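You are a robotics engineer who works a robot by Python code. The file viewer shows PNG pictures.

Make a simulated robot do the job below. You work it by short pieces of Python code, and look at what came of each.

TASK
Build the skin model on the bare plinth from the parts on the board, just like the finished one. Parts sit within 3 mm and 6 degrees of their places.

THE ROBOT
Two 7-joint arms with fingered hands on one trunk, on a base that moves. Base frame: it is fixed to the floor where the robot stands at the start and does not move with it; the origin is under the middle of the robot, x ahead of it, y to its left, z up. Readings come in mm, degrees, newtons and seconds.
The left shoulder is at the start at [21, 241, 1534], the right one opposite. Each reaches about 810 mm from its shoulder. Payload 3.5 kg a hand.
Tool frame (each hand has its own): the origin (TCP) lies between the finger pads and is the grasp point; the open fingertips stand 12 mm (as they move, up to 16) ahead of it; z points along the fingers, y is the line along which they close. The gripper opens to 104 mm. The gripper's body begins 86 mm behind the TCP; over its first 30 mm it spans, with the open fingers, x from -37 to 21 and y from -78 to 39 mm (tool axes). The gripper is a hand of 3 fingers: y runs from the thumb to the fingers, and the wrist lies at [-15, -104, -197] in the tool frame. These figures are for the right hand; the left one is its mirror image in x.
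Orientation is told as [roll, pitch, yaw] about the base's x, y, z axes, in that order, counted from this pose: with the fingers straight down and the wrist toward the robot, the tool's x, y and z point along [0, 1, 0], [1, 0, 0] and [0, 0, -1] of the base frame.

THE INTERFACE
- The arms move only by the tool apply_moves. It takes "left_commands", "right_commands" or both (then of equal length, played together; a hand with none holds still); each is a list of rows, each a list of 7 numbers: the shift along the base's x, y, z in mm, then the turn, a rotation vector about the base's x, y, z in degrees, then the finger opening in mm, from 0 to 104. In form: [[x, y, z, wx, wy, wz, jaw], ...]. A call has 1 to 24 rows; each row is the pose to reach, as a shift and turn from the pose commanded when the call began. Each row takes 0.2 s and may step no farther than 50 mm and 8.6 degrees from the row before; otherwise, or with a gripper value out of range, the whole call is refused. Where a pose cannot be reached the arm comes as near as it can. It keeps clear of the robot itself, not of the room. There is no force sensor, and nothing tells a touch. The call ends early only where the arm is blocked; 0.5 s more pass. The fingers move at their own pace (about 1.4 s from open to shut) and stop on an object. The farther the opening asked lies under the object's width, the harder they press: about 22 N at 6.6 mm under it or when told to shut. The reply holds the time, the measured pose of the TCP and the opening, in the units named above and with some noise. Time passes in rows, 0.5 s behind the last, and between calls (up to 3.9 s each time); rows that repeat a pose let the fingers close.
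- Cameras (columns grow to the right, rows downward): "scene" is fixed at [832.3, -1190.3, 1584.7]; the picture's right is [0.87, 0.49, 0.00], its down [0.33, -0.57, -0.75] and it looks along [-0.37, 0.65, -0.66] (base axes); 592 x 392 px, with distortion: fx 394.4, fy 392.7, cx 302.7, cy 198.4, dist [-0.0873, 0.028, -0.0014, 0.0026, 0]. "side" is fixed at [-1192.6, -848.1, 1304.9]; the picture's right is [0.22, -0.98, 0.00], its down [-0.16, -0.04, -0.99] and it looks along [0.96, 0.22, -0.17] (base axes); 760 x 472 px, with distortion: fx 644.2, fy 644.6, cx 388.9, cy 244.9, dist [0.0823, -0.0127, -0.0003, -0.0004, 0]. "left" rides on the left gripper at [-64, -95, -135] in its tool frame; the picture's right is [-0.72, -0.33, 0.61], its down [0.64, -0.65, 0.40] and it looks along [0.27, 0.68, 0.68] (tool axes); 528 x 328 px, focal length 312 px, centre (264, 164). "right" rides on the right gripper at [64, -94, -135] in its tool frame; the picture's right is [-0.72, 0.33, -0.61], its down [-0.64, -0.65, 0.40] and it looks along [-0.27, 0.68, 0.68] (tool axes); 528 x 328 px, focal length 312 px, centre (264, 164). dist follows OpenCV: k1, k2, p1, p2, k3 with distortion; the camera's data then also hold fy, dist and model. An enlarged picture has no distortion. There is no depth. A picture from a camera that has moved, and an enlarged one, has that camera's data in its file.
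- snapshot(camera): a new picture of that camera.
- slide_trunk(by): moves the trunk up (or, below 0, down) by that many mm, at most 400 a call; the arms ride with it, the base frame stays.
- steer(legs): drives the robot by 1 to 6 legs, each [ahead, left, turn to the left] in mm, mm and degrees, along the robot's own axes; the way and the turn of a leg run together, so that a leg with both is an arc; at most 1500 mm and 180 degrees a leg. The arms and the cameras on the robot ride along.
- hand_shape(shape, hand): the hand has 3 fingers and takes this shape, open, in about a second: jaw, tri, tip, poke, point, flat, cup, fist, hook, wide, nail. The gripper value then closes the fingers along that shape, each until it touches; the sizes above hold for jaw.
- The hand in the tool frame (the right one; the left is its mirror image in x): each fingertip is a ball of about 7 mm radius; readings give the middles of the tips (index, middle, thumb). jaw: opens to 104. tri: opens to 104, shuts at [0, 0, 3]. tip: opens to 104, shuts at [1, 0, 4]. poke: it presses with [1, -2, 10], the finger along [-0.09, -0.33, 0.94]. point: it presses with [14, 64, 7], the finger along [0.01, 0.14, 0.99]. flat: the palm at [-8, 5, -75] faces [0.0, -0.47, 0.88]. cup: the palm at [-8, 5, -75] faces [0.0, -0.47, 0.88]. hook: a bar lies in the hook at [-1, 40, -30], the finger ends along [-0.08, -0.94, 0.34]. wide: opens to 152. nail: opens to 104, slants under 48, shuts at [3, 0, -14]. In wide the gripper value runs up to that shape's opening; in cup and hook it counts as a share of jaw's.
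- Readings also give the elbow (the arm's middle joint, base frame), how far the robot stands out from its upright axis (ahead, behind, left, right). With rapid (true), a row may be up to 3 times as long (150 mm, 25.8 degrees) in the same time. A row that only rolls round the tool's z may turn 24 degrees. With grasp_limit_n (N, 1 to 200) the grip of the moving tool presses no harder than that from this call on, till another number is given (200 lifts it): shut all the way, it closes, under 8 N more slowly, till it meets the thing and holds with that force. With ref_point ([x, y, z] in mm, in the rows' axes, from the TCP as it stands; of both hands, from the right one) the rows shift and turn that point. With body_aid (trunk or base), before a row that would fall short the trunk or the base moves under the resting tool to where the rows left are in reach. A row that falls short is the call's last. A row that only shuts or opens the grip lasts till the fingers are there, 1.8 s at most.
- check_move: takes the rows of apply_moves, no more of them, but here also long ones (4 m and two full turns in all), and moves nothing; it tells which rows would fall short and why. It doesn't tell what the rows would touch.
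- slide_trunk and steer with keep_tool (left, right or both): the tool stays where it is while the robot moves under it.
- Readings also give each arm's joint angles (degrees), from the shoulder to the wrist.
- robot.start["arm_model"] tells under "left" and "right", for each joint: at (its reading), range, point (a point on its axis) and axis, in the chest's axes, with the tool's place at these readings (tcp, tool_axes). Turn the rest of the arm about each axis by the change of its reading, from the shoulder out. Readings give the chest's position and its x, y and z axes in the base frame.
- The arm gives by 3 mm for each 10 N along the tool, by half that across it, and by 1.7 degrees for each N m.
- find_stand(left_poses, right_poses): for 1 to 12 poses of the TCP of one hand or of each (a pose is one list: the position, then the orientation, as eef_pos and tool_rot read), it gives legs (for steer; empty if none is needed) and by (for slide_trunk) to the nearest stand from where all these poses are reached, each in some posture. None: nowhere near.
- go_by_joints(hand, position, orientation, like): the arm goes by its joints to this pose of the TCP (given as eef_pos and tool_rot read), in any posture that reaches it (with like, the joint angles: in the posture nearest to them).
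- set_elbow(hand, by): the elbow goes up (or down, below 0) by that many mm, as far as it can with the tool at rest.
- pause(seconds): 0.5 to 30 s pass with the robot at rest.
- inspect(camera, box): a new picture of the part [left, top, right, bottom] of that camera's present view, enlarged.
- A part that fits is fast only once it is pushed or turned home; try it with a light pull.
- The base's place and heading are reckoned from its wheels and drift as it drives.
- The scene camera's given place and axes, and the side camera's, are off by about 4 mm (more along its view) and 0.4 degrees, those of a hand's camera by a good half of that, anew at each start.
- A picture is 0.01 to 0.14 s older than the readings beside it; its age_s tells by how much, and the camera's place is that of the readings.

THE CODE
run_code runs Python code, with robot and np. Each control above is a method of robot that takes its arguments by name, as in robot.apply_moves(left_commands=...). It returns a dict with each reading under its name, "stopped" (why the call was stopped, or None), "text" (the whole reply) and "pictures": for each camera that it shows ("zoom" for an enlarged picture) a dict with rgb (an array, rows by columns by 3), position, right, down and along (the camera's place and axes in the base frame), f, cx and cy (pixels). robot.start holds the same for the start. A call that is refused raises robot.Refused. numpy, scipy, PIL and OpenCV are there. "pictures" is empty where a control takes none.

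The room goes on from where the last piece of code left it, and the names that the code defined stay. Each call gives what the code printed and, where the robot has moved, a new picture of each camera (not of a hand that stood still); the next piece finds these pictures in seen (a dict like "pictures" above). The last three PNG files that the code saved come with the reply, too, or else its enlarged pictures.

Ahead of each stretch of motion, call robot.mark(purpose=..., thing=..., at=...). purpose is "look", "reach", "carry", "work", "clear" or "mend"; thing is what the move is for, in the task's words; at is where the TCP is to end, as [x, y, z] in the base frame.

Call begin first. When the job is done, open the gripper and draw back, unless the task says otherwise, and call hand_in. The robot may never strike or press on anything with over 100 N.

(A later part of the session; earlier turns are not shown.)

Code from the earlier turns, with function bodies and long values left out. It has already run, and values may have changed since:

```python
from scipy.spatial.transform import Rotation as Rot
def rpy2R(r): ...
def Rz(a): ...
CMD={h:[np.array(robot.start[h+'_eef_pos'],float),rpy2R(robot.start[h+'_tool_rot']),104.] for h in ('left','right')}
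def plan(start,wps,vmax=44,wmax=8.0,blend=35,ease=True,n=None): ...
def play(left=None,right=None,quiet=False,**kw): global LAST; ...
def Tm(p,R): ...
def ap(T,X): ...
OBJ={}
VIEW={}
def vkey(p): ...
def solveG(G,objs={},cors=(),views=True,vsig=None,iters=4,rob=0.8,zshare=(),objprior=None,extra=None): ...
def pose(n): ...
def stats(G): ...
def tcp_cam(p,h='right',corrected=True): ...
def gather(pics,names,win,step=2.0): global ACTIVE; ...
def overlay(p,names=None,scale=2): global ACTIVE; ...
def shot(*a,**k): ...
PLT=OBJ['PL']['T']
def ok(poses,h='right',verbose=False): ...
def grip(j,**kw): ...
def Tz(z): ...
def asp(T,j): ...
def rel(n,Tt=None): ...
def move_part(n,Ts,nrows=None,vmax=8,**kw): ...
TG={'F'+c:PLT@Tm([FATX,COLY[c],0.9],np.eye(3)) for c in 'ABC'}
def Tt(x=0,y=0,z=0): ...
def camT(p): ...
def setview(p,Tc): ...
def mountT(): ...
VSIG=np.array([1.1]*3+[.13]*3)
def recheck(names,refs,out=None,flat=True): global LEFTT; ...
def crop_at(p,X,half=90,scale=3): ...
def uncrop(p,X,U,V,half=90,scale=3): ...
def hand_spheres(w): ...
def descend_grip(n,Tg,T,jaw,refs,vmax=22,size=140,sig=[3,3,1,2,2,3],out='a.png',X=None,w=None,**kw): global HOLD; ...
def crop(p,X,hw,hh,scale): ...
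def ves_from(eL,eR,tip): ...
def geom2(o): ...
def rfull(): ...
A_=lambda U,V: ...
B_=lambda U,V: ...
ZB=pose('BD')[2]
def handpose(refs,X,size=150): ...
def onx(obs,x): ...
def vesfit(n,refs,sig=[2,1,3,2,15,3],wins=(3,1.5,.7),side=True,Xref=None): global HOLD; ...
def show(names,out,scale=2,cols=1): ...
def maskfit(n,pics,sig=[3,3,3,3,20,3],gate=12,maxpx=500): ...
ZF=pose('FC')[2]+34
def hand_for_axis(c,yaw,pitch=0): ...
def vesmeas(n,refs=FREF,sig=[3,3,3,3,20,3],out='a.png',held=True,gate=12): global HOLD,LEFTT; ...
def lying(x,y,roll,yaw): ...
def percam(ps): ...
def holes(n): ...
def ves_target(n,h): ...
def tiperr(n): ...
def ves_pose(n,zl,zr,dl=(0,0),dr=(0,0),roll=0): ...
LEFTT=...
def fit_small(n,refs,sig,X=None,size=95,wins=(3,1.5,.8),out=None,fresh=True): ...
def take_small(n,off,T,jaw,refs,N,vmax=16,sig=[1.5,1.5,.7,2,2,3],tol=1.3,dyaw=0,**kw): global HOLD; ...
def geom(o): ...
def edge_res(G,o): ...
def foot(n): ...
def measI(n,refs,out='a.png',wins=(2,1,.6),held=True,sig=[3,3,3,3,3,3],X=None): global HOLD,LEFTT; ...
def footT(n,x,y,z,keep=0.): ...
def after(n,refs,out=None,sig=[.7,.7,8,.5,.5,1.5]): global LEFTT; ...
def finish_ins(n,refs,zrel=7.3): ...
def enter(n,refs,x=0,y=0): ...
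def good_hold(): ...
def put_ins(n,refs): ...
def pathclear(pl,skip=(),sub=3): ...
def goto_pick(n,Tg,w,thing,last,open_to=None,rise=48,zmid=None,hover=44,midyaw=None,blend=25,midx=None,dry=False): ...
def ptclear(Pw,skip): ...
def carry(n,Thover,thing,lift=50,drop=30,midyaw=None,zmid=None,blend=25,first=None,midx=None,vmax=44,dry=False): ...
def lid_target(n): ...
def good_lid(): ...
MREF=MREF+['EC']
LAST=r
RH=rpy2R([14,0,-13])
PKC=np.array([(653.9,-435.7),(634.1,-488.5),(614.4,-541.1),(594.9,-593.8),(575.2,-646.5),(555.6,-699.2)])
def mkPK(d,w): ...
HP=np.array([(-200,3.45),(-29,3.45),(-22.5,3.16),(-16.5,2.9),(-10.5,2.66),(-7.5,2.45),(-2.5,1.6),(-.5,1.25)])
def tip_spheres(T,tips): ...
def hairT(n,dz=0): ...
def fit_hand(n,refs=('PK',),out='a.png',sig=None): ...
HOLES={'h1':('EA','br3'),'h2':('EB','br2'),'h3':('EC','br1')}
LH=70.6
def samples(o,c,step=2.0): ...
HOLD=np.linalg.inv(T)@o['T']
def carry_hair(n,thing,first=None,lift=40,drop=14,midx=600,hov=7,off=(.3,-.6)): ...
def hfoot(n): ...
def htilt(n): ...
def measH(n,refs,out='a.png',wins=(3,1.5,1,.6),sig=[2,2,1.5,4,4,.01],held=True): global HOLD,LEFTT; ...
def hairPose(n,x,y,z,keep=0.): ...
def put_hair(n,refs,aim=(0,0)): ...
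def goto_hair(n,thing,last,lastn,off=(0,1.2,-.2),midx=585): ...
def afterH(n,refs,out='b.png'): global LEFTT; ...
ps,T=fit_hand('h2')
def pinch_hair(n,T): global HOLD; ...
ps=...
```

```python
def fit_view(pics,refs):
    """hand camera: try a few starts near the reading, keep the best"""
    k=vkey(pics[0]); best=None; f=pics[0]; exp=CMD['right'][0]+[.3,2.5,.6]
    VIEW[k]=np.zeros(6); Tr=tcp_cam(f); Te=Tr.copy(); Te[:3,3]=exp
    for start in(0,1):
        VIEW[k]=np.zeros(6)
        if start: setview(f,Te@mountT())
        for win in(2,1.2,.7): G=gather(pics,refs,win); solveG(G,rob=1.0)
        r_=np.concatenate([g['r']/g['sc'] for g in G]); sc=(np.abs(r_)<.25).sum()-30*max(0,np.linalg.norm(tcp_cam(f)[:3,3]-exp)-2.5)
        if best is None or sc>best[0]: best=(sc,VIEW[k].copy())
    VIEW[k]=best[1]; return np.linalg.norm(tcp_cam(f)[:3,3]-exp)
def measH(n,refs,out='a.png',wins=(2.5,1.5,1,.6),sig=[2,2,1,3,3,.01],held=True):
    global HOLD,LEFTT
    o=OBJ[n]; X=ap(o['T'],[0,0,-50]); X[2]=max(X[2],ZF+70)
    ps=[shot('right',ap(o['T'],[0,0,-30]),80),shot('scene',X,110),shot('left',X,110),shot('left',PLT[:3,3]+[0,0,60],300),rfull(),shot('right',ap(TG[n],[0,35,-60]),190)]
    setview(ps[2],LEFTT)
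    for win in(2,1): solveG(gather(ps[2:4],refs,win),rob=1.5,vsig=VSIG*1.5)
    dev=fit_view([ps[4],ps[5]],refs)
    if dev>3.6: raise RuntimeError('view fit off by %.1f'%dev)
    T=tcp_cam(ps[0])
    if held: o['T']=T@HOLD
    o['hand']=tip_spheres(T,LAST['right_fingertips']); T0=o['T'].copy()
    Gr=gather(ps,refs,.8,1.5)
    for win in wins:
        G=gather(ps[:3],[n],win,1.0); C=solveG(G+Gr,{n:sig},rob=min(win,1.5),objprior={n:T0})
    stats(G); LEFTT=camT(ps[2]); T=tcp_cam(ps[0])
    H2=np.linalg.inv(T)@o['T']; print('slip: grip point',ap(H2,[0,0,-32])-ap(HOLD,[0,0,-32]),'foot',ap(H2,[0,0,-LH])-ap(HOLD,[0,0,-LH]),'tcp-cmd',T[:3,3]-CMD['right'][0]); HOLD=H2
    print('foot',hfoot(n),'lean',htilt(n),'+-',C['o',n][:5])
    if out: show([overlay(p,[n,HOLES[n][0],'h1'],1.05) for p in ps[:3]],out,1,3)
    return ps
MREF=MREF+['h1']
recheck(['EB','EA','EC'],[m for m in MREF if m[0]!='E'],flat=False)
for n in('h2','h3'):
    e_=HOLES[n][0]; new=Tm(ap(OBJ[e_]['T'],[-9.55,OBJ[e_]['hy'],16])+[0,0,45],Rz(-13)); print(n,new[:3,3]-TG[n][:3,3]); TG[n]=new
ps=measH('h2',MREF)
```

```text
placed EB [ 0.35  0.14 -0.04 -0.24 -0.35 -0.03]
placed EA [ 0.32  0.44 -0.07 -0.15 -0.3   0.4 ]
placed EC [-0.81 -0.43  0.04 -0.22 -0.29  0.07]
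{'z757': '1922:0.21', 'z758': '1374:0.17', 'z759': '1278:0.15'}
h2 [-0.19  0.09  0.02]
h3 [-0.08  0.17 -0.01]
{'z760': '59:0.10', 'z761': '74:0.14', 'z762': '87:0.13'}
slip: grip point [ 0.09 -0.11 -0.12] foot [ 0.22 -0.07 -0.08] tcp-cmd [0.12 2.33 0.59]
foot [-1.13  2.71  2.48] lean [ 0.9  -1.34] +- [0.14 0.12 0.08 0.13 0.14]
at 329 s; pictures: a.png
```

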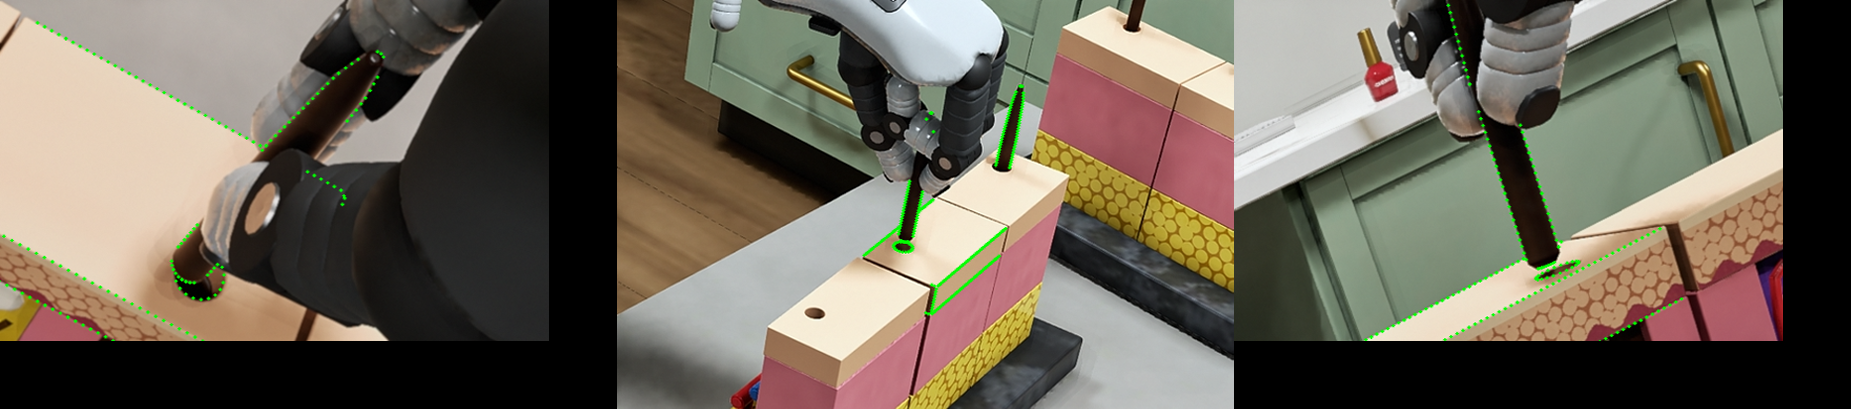

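```python
robot.mark(purpose='mend',thing='second hair',at=(Tz(1)@TG['h2']@np.linalg.inv(HOLD))[:3,3].tolist())
f_=hfoot('h2')
move_part('h2',[hairPose('h2',f_[0]*.2,f_[1]*.2,2.2,.2)],nrows=2,quiet=True); ps=measH('h2',MREF)
f_=hfoot('h2')
if np.linalg.norm(f_[:2])<1.15 and abs(f_[2]-2.2)<1.8:
    robot.mark(purpose='carry',thing='second hair',at=(Tz(1)@TG['h2']@np.linalg.inv(HOLD))[:3,3].tolist())
    move_part('h2',[hairPose('h2',*(f_[:2]*.3),-3,1),hairPose('h2',*(f_[:2]*.3),-13,1)],vmax=4.5); ps=measH('h2',MREF)
```

```text
{'z765': '61:0.17', 'z766': '73:0.13', 'z767': '93:0.12'}
slip: grip point [-0.41 -0.11 -0.36] foot [-0.51 -0.68 -0.43] tcp-cmd [0.7  2.56 0.43]
foot [-0.51  0.23  2.34] lean [ 1.17 -0.02] +- [0.19 0.14 0.08 0.13 0.18]
right pos [616.8, -182.9, 967.1] rpy [13.9, -3.0, -13.0] grip 4.5 q [3.4, 11.7, -19.8, 122.3, -19.3, -89.8, 65.3] | off [ 0.8   1.24 -0.83] t 330.6
{'z770': '39:0.14', 'z771': '41:0.17', 'z772': '60:0.18'}
slip: grip point [-0.03 -0.01 -0.27] foot [-0.55  0.69 -0.35] tcp-cmd [ 0.58  2.76 -0.25]
foot [  0.44  -0.35 -13.44] lean [0.02 0.72] +- [0.17 0.13 0.19 0.21 0.23]
at 331 s; pictures: scene, right, side, a.png
```

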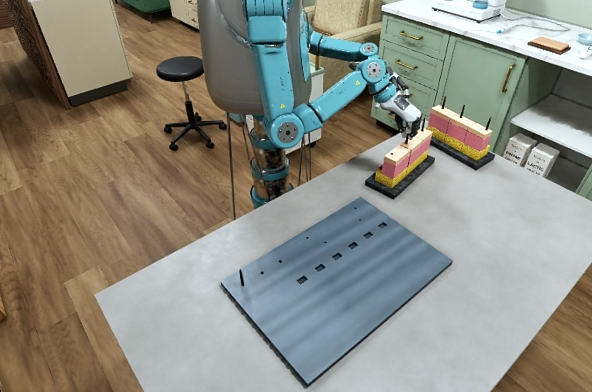

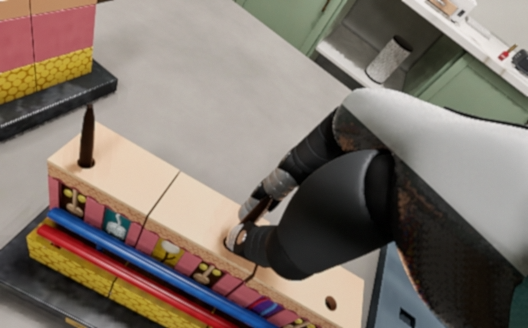

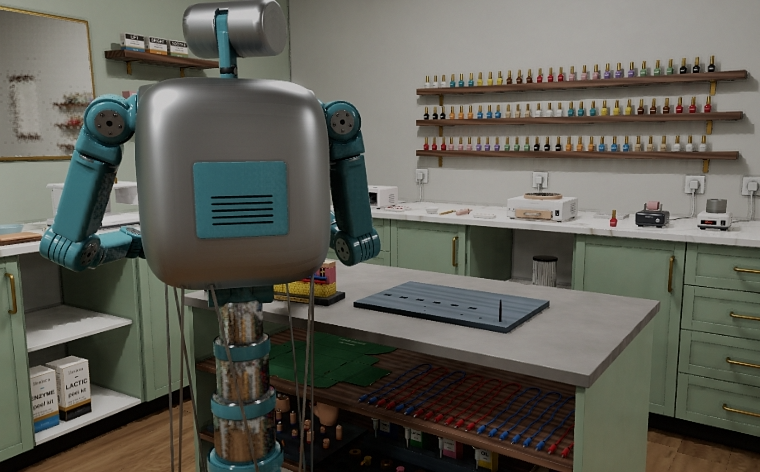

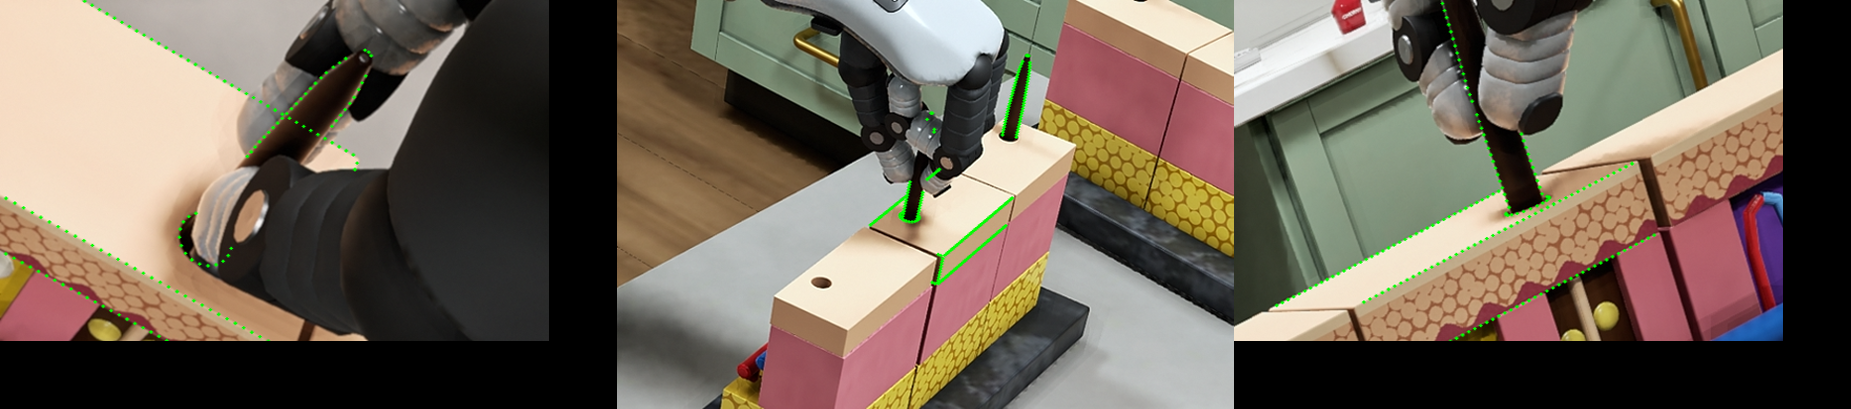

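```python
move_part('h2',[hairPose('h2',.1,-.1,-23,.5)],vmax=4.5); ps=measH('h2',MREF,sig=[1,1,.5,2,2,.01],out='c.png')
if hfoot('h2')[2]<-20.5:
    OBJ['h2']['T']=Tz(1.2)@TG['h2']
    r=goto_hair('h3','third hair','second hair','h2',off=(-.6,1.2,.2))
    afterH('h2',MREF)
    ps,T=fit_hand('h3')
```

```text
right pos [616.5, -183.7, 958.8] rpy [13.9, -3.0, -13.0] grip 3.8 q [2.7, 11.7, -19.8, 121.2, -19.6, -88.2, 65.9] | off [0.84 0.38 0.45] t 331.7
{'z775': '32:0.16', 'z776': '21:0.10', 'z777': '57:0.17'}
slip: grip point [ 0.14 -0.22  0.41] foot [0.19 0.14 0.44] tcp-cmd [1.   2.57 0.69]
foot [  0.7   -0.17 -22.46] lean [-0.51  0.63] +- [0.12 0.1  0.13 0.23 0.2 ]
clear of hairs {'h1': np.float64(89.1), 'h2': np.float64(6.0), 'h3': np.float64(3.6)} {}
right pos [445.3, -783.6, 865.1] rpy [13.9, -0.1, -12.9] grip 22.3 q [-42.5, 17.5, 73.9, 69.3, 87.8, -58.9, -49.4] | off [ 1.42 -0.53  0.14] t 339.0
[[0.1, 18.2, 4.3], [-9.3, -3.4, -46.4], [0.3, -18.9, 3.5]]
{'z780': '91:0.07', 'z781': '91:0.12'}
placed h2 foot [  0.51  -0.48 -24.49] lean [-0.35  0.22] tip above lid 46.104110072012986
{'z783': '92:0.04', 'z785': '27:0.04', 'rfull': '116:0.39', 'z784': '124:0.16'}
view [-0.04  1.77 -0.44  0.04  0.04  0.09] tcp-cmd [-0.51 -0.34  0.67] hair in tool [ 1.12 -1.26  7.31] hair [ 442.81 -780.35  890.8     0.      0.    -13.  ]
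at 339 s; pictures: scene, right, side, c.png, b.png, a.png
```

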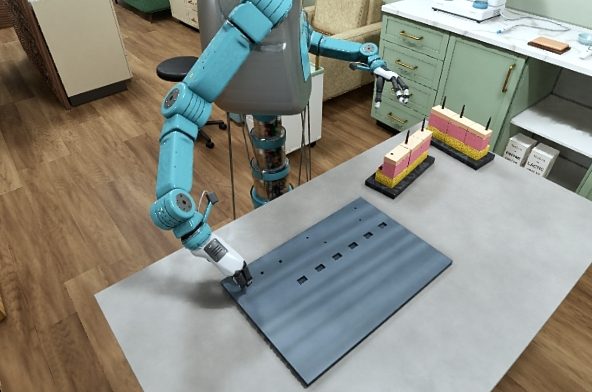

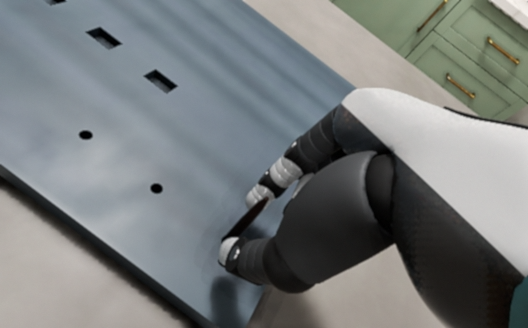

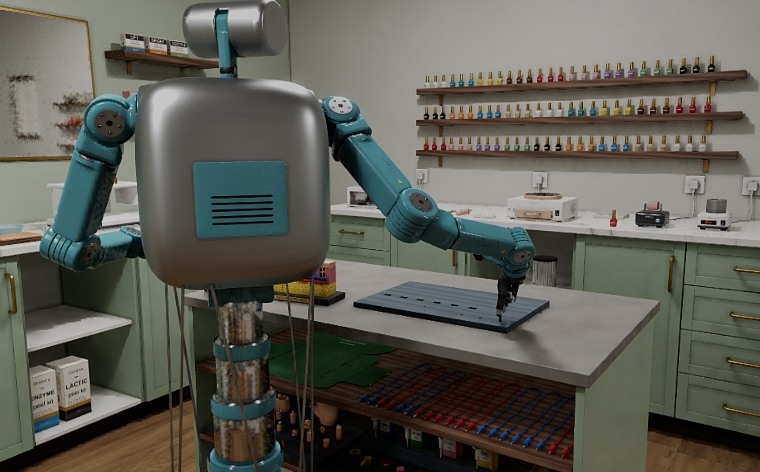

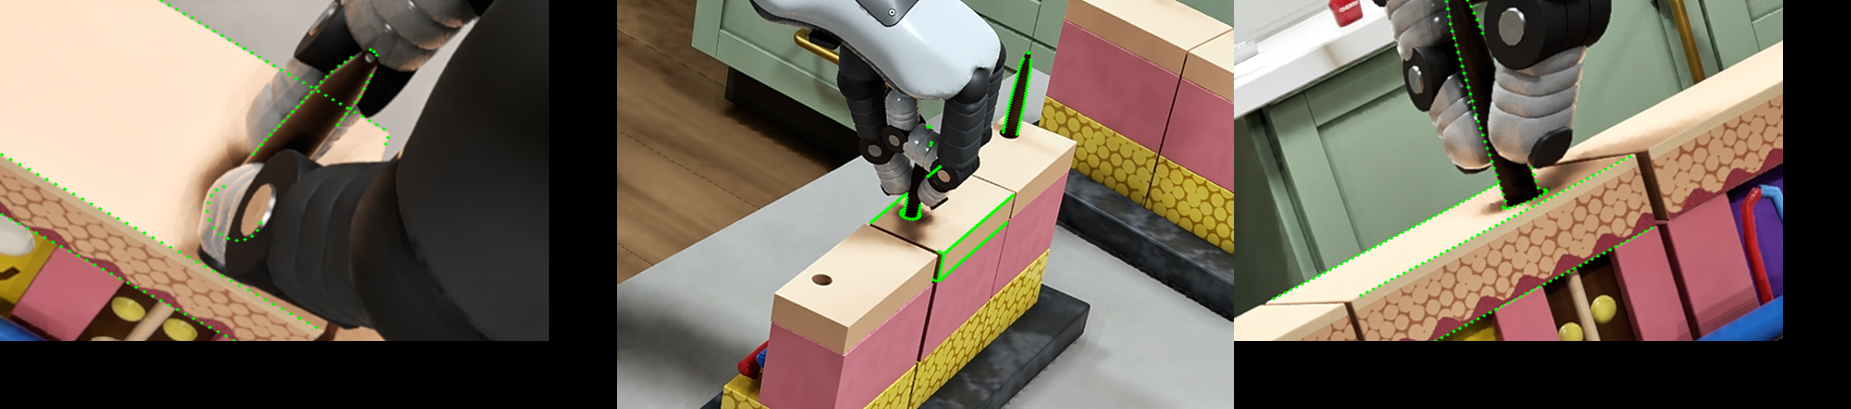

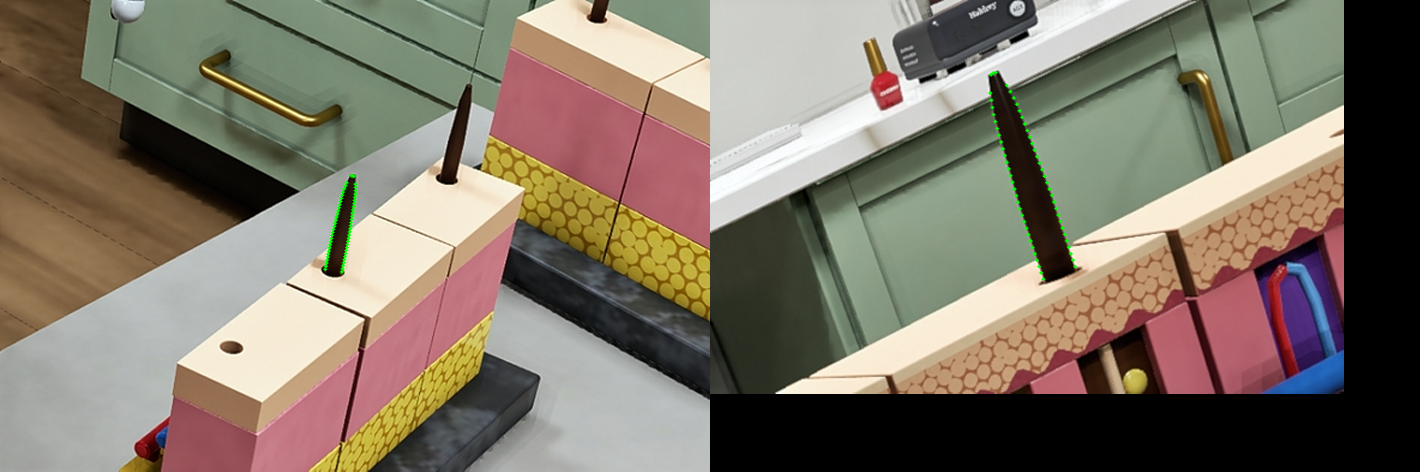

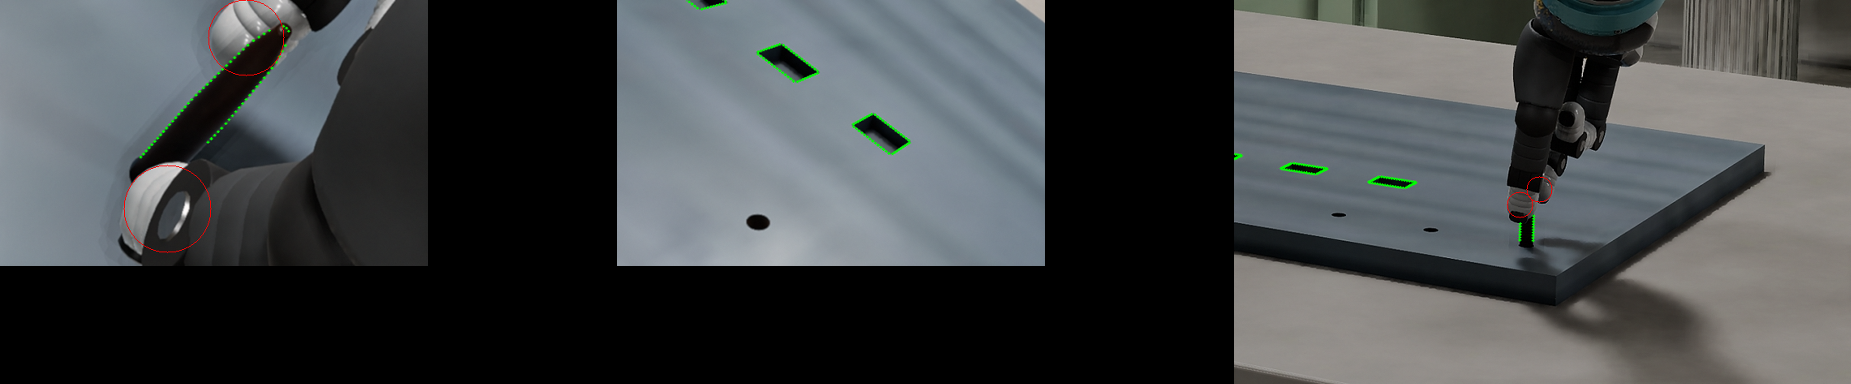

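```python
MREF=MREF+['h2']
if pinch_hair('h3',T):
    r=carry_hair('h3','third hair',first=[3,9,18],lift=50,drop=10,off=(1.3,-.2),hov=6)
    ps=measH('h3',MREF,out='b.png')
```

```text
off [ 1.32 -1.06  0.81]
right pos [444.3, -783.2, 864.4] rpy [13.9, -0.1, -12.9] grip 0.0 q [-42.5, 17.1, 73.8, 69.7, 87.6, -58.7, -49.3] | off [ 1.02 -1.56 -0.16] t 340.7
[[1.3, 4.1, 3.5], [-9.5, -3.9, -51.4], [-0.1, -12.4, 3.2]]
{'z787': '24:0.16', 'z789': '32:0.02', 'rfull': '116:0.40', 'z788': '124:0.15'}
view [ 0.6   1.38 -1.49  0.04  0.05 -0.07] tcp-cmd [-0.61 -0.42  0.84] hair in tool [-0.65 -5.35  6.56] hair [ 440.32 -778.84  890.73   -2.99    4.14  -13.11]
at 341 s; pictures: scene, right, side, a.png
```

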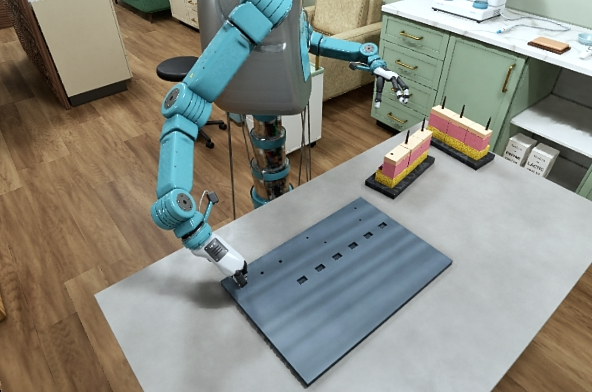

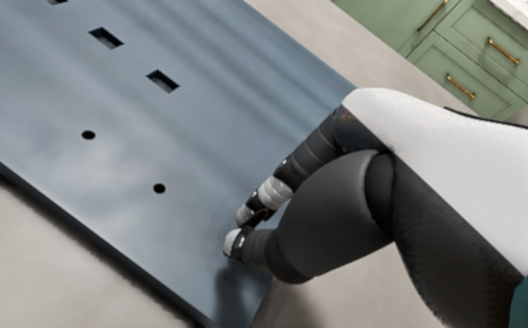

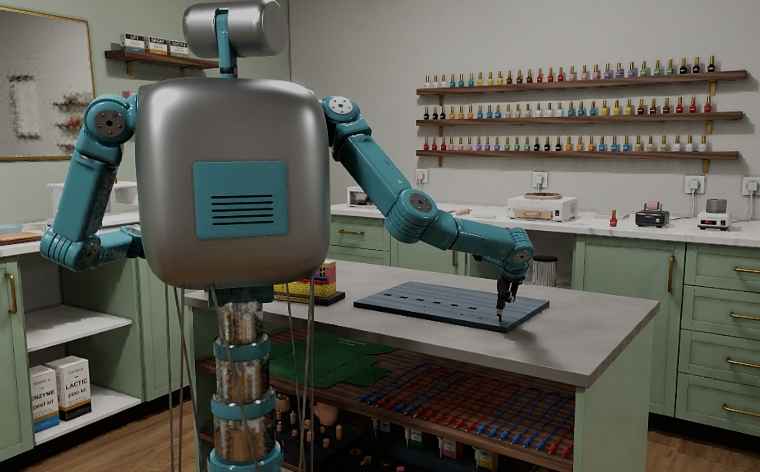

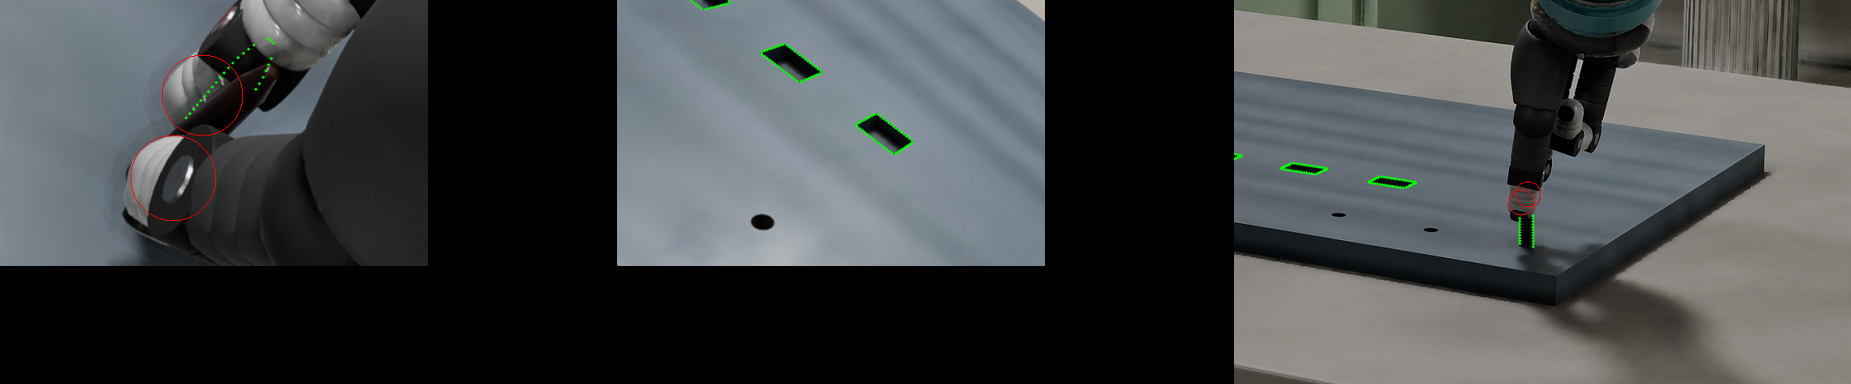

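```python
o=OBJ['h3']; Pf=np.array([442.8,-780.35,ZB-9]); ax=Rz(-13)@np.array([-.1,0,1]); ax/=np.linalg.norm(ax)
R_=Rot.from_rotvec(np.cross([0,0,1],ax)).as_matrix()@Rz(-13); o['T']=Tm(Pf+ax*67.1,R_); o.update(L=58,foot=False); geom(o)
ps,T=fit_hand('h3',sig=[1,1,.5,1.5,1.5,.01],out=None); HOLD=np.linalg.inv(T)@o['T']
print('foot',ap(o['T'],[0,0,-LH]))
show([overlay(ps[0],['h3'],1.5),overlay(ps[3],['h3'],1.0),overlay(ps[4],['h3'],1.0)],'a.png',1,3)
```

```text
{'z791': '33:0.11', 'z793': '30:0.02', 'rfull': '116:0.40', 'z792': '124:0.16'}
view [ 0.11  1.45 -1.26  0.05  0.11 -0.01] tcp-cmd [-0.51 -0.18  0.52] hair in tool [-0.78 -3.72  6.2 ] hair [ 436.33 -779.82  890.71    0.46   -5.45  -13.04]
foot [ 442.99 -780.79  820.43]
at 341 s; pictures: a.png
```

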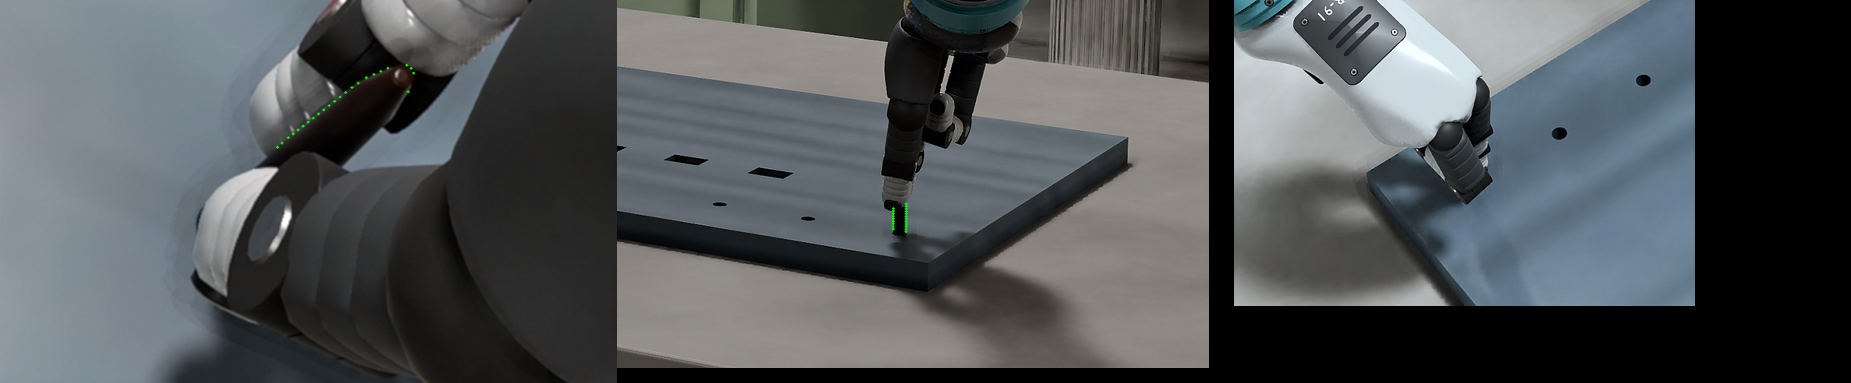

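```python
robot.mark(purpose='carry',thing='third hair',at=(Tz(1)@TG['h3']@np.linalg.inv(HOLD))[:3,3].tolist())
c0=CMD['right']; r=play(right=[[c0[0]+[0,0,z],c0[1],0] for z in(3,9,17,26,32)]); print(r['right_fingertips'])
o.update(L=LH,foot=True); geom(o)
f=rfull(); VIEW[vkey(f)]=np.zeros(6); pk=shot('right',[*PKC[4],ZB],190)
for win in(3,1.5,.8): solveG(gather([f,pk],['PK'],win,1.2),rob=min(win,1.5))
Gr=gather([f,pk],['PK'],.8,1.2); T=tcp_cam(f); o['T']=T@HOLD; T0=o['T'].copy(); o['hand']=tip_spheres(T,LAST['right_fingertips'])
Xh=ap(o['T'],[0,0,-45]); pz=[shot('right',ap(o['T'],[0,0,-30]),80),shot('scene',Xh,90),shot('side',Xh,90)]
for win in(2.5,1.2,.6):
    G=gather(pz,['h3'],win,1.0); C=solveG(G+Gr,{'h3':[2,2,1,3,3,.01]},rob=min(win,1.5),objprior={'h3':T0})
stats(G); T=tcp_cam(f); print(pose('h3'),C['o','h3'],ap(np.linalg.inv(T),ap(o['T'],[0,0,-32])),T[:3,3]-CMD['right'][0])
show([overlay(p,['h3'],1.0) for p in pz],'a.png',1,3)
```

```text
right pos [441.4, -781.0, 897.5] rpy [13.9, -0.1, -12.9] grip 0.0 q [-46.1, 15.9, 75.4, 76.7, 87.5, -60.3, -43.7] | off [-1.88  0.64  0.94] t 342.2
[[1.3, 4.1, 3.5], [-8.9, -4.2, -54.9], [-0.1, -12.4, 3.2]]
{'z796': '41:0.19', 'z798': '62:0.05'}
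[ 435.36 -778.35  922.6    -0.11   -3.86  -12.91] [0.34 0.18 0.19 0.19 0.32 0.01] [-0.29 -3.87  6.07] [-2.36  0.73  0.1 ]
at 342 s; pictures: scene, right, side, a.png
```

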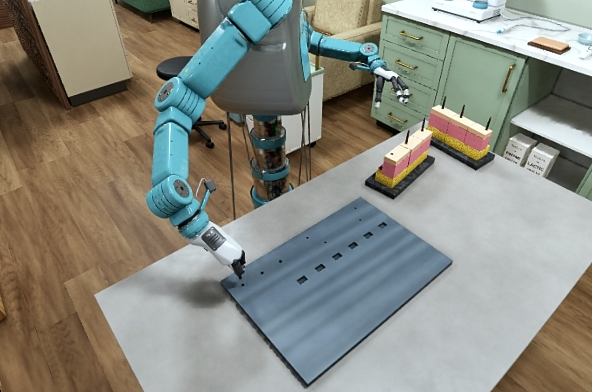

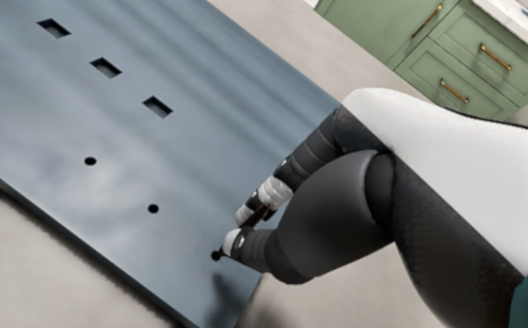

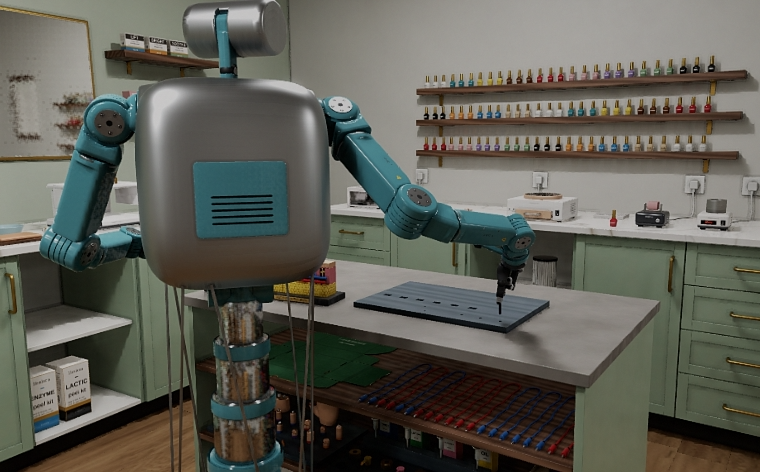

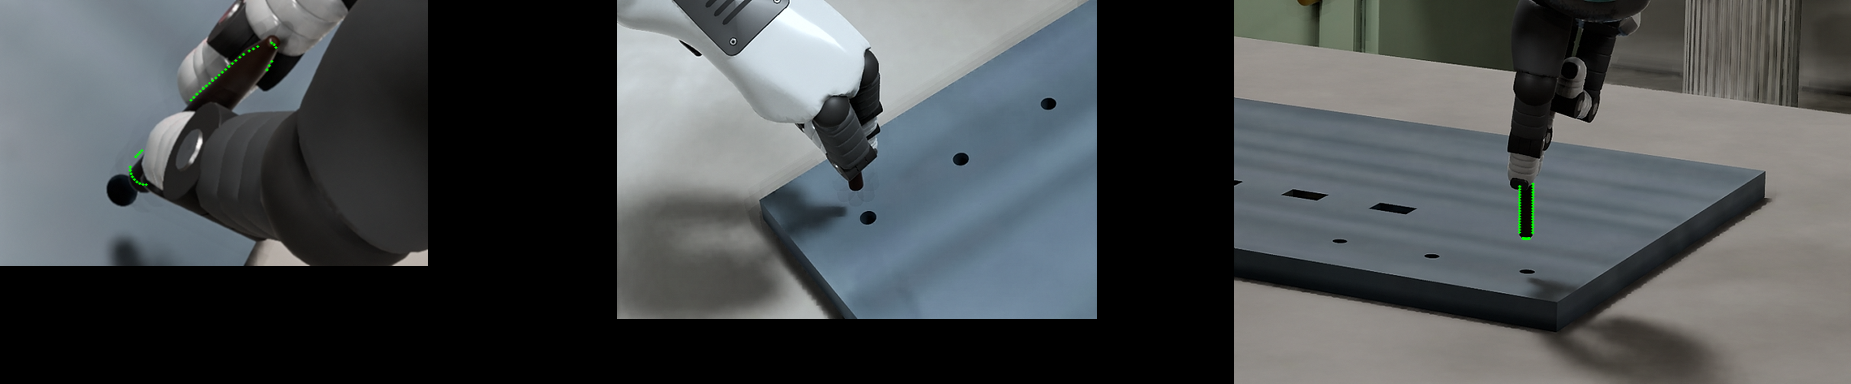

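```python
Pg=ap(o['T'],[0,0,-32]); o['T']=Tm(Pg,Rz(-13)@Rot.from_euler('y',-2.8,degrees=True).as_matrix())@Tt(0,0,32); HOLD=np.linalg.inv(T)@o['T']
r=carry_hair('h3','third hair',lift=22,drop=10,off=(1.0,-.2),hov=6)
ps=measH('h3',MREF,wins=(4,2.5,1.5,1,.6),sig=[2,2,1,4,4,.01])
```

```text
part clearance {'EC': 5.7} hand {}
right pos [601.1, -259.5, 987.2] rpy [14.1, 2.4, -13.2] grip 0.0 q [-5.3, 12.5, -3.3, 134.7, -7.1, -93.9, 54.1] | off [-0.51 -0.61  0.01] t 345.8
[[1.3, 4.1, 3.5], [-8.9, -4.2, -54.9], [1.1, -13.7, 3.1]]
{'z799': '40:0.15', 'z800': '71:0.27', 'z801': '81:0.14'}
slip: grip point [ 0.36 -0.07  0.41] foot [-0.   -1.92  0.35] tcp-cmd [-0.24  0.7   0.29]
foot [-1.69 -1.6   5.68] lean [2.27 0.42] +- [0.12 0.11 0.1  0.11 0.12]
at 346 s; pictures: scene, right, side, a.png
```

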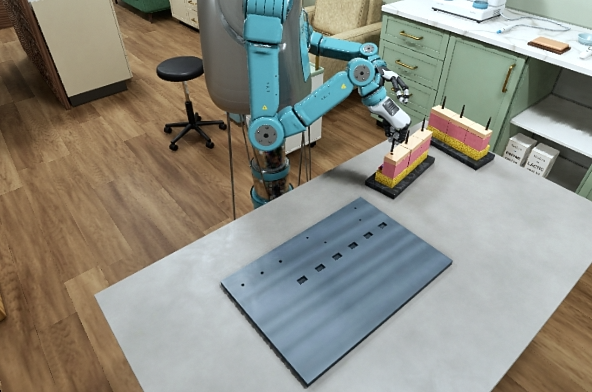

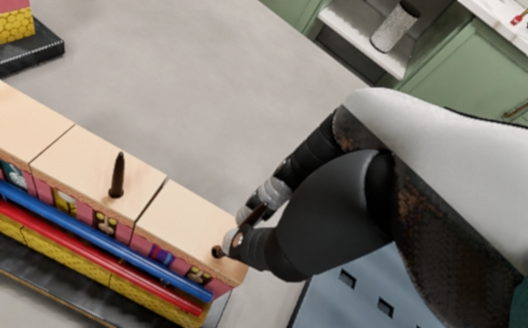

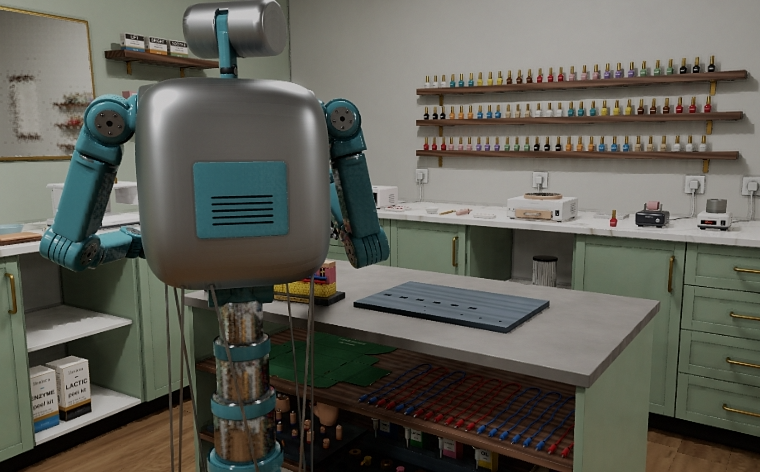

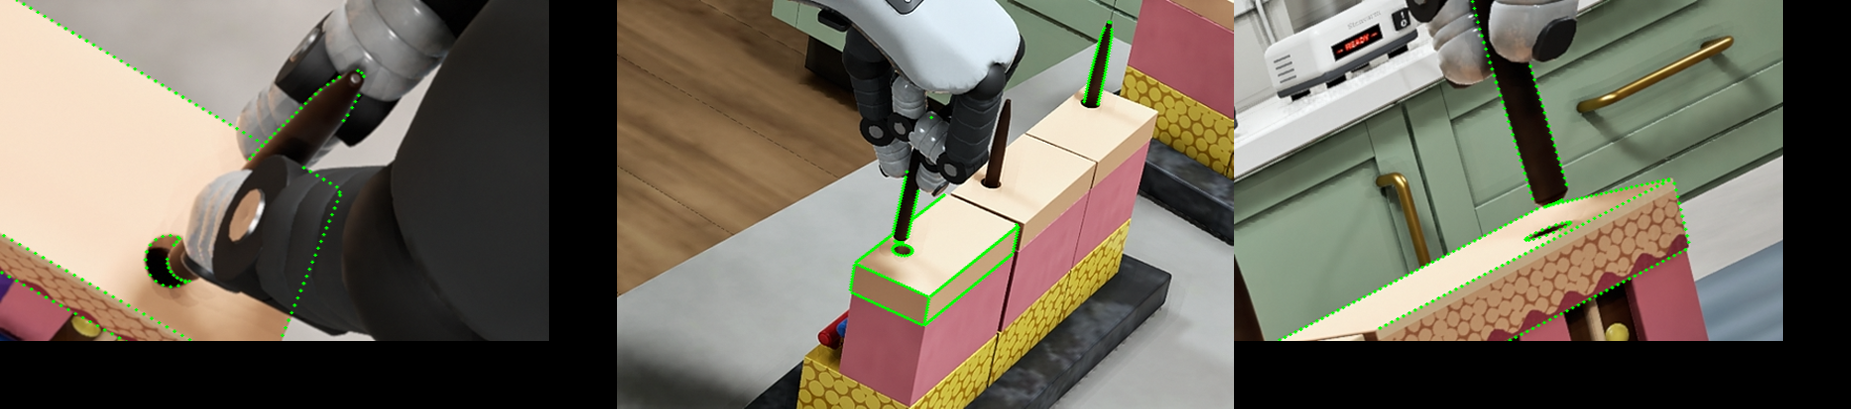

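```python
aim=np.array([.35,.3]); f_=hfoot('h3')[:2]-aim
move_part('h3',[hairPose('h3',*(aim+f_*.2),2.3,.15)],nrows=2,quiet=True); ps=measH('h3',MREF)
f_=hfoot('h3')[:2]-aim
if np.linalg.norm(f_)<1.15 and abs(hfoot('h3')[2]-2.3)<1.8:
    q=aim+f_*.3; move_part('h3',[hairPose('h3',*q,-3,.7),hairPose('h3',*q,-13,.7)],vmax=4.5); ps=measH('h3',MREF)
```

```text
{'z804': '34:0.07', 'z805': '72:0.13', 'z806': '85:0.12'}
slip: grip point [ 0.12 -0.26 -0.24] foot [ 0.04 -0.35 -0.26] tcp-cmd [ 0.76  1.29 -0.12]
foot [0.37 0.72 2.17] lean [0.56 0.16] +- [0.11 0.1  0.09 0.1  0.1 ]
right pos [600.3, -258.6, 968.9] rpy [14.5, 0.6, -13.1] grip 0.0 q [-8.2, 12.1, -4.4, 132.6, -9.8, -87.7, 55.6] | off [-1.51 -0.6   0.09] t 348.0
{'z809': '24:0.03', 'z810': '50:0.11', 'z811': '65:0.15'}
slip: grip point [-0.51  0.44  0.54] foot [-0.78  0.36  0.46] tcp-cmd [0.28 1.76 1.18]
foot [  0.02   0.17 -12.34] lean [0.66 0.49] +- [0.16 0.12 0.22 0.25 0.23]
at 348 s; pictures: scene, right, side, a.png
```

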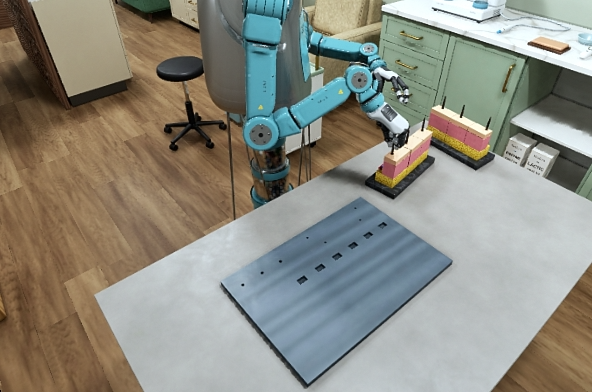

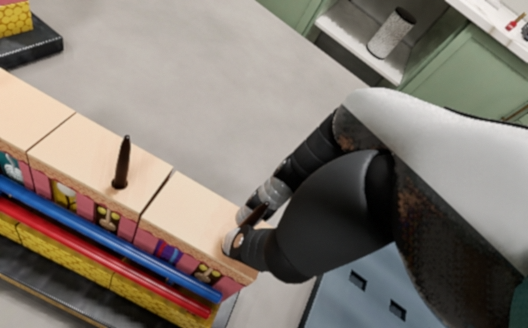

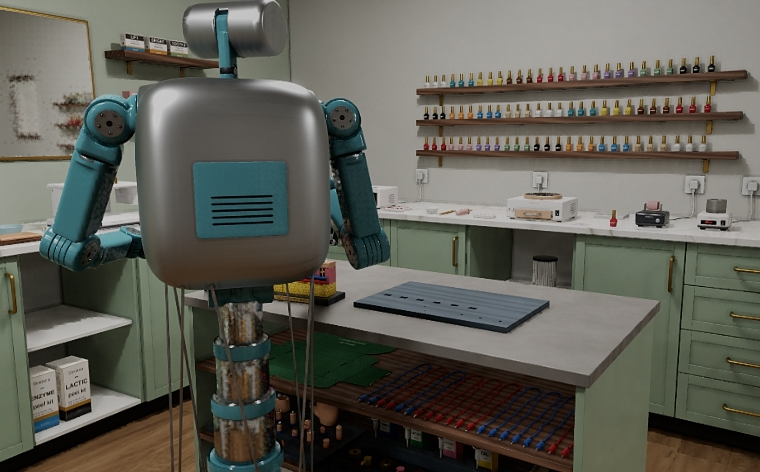

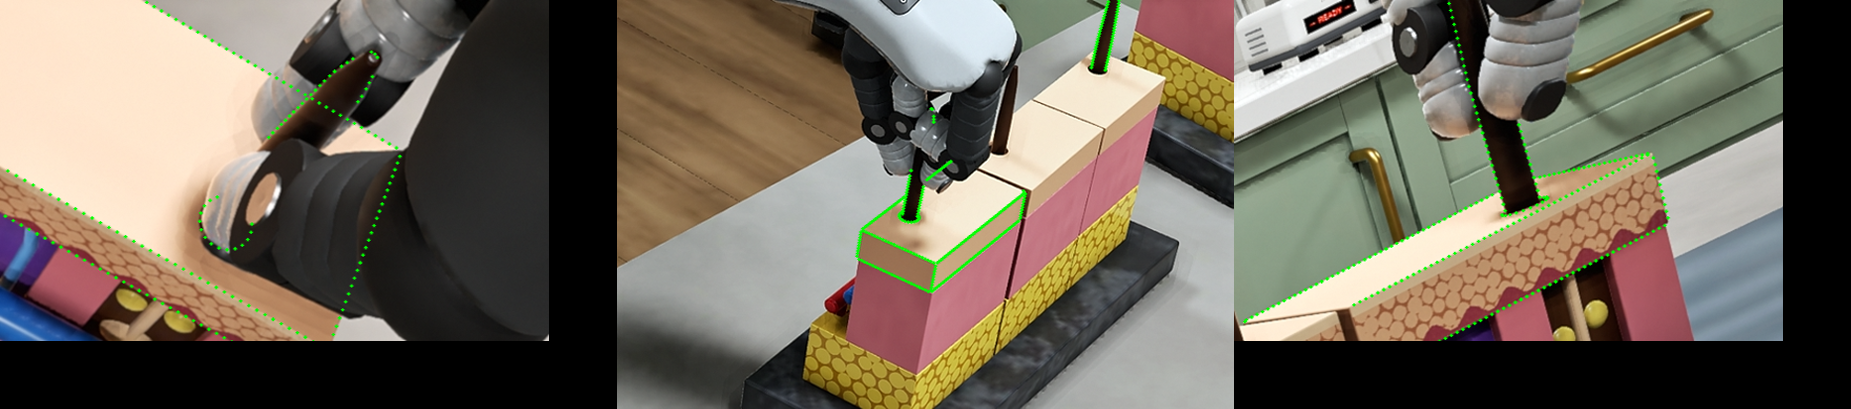

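```python
move_part('h3',[hairPose('h3',.3,.2,-23.2,.5)],vmax=4.5); ps=measH('h3',MREF,sig=[1,1,.5,2,2,.01],out='c.png')
if hfoot('h3')[2]<-20.5:
    OBJ['h3']['T']=Tz(1.2)@TG['h3']; c0=CMD['right']; Pe=np.array([640,-430,1005.])
    pl=plan([c0[0],c0[1],26],[[c0[0]+[0,0,56],c0[1],30],[Pe,rpy2R([5,0,-13]),104]],blend=20,vmax=34)
    dm=99
    for a,b in zip([[c0[0],c0[1],26]]+pl,pl):
        for t in(.33,.66,1):
            S=tip_spheres(Tm(a[0]+(b[0]-a[0])*t+[.3,1.8,.5],b[1]),[[0,18,3.5],[-9,-4,-50],[0,-19,2.5]])
            Pl=ap(np.linalg.inv(OBJ['h3']['T']),S[:,:3]); z=np.clip(Pl[:,2],-60,-1); dm=min(dm,(np.sqrt(Pl[:,0]**2+Pl[:,1]**2+(Pl[:,2]-z)**2)-np.interp(z,*HP.T)-S[:,3]).min())
    print('clear of the hair',dm)
    if ok(pl) and dm>1.5:
        robot.mark(purpose='clear',thing='third hair',at=Pe.tolist()); grip(26,quiet=True); r=play(right=pl)
        afterH('h3',MREF)
```

```text
right pos [602.2, -257.3, 958.2] rpy [14.8, 0.2, -13.0] grip 0.0 q [-9.4, 12.0, -4.5, 131.0, -10.4, -84.6, 56.3] | off [0.4  0.86 0.24] t 349.0
{'z814': '26:0.02', 'z815': '26:0.15', 'z816': '59:0.14'}
slip: grip point [ 0.05 -0.18  0.31] foot [ 0.28 -0.83  0.35] tcp-cmd [0.76 1.78 1.  ]
foot [ -0.04   0.72 -23.65] lean [ 1.27 -0.13] +- [0.12 0.11 0.16 0.29 0.22]
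clear of the hair 3.906242127702223
right pos [639.7, -429.8, 1005.7] rpy [5.3, 0.0, -12.9] grip 99.0 q [-16.5, 26.2, 25.9, 134.1, 15.2, -89.5, 40.6] | off [-0.3  0.2  0.7] t 353.0
{'z820': '91:0.10'}
placed h3 foot [  3.83  -1.58 -24.62] lean [-1.57  0.81] tip above lid 45.9471133900812
at 353 s; pictures: scene, right, side, c.png, b.png
```

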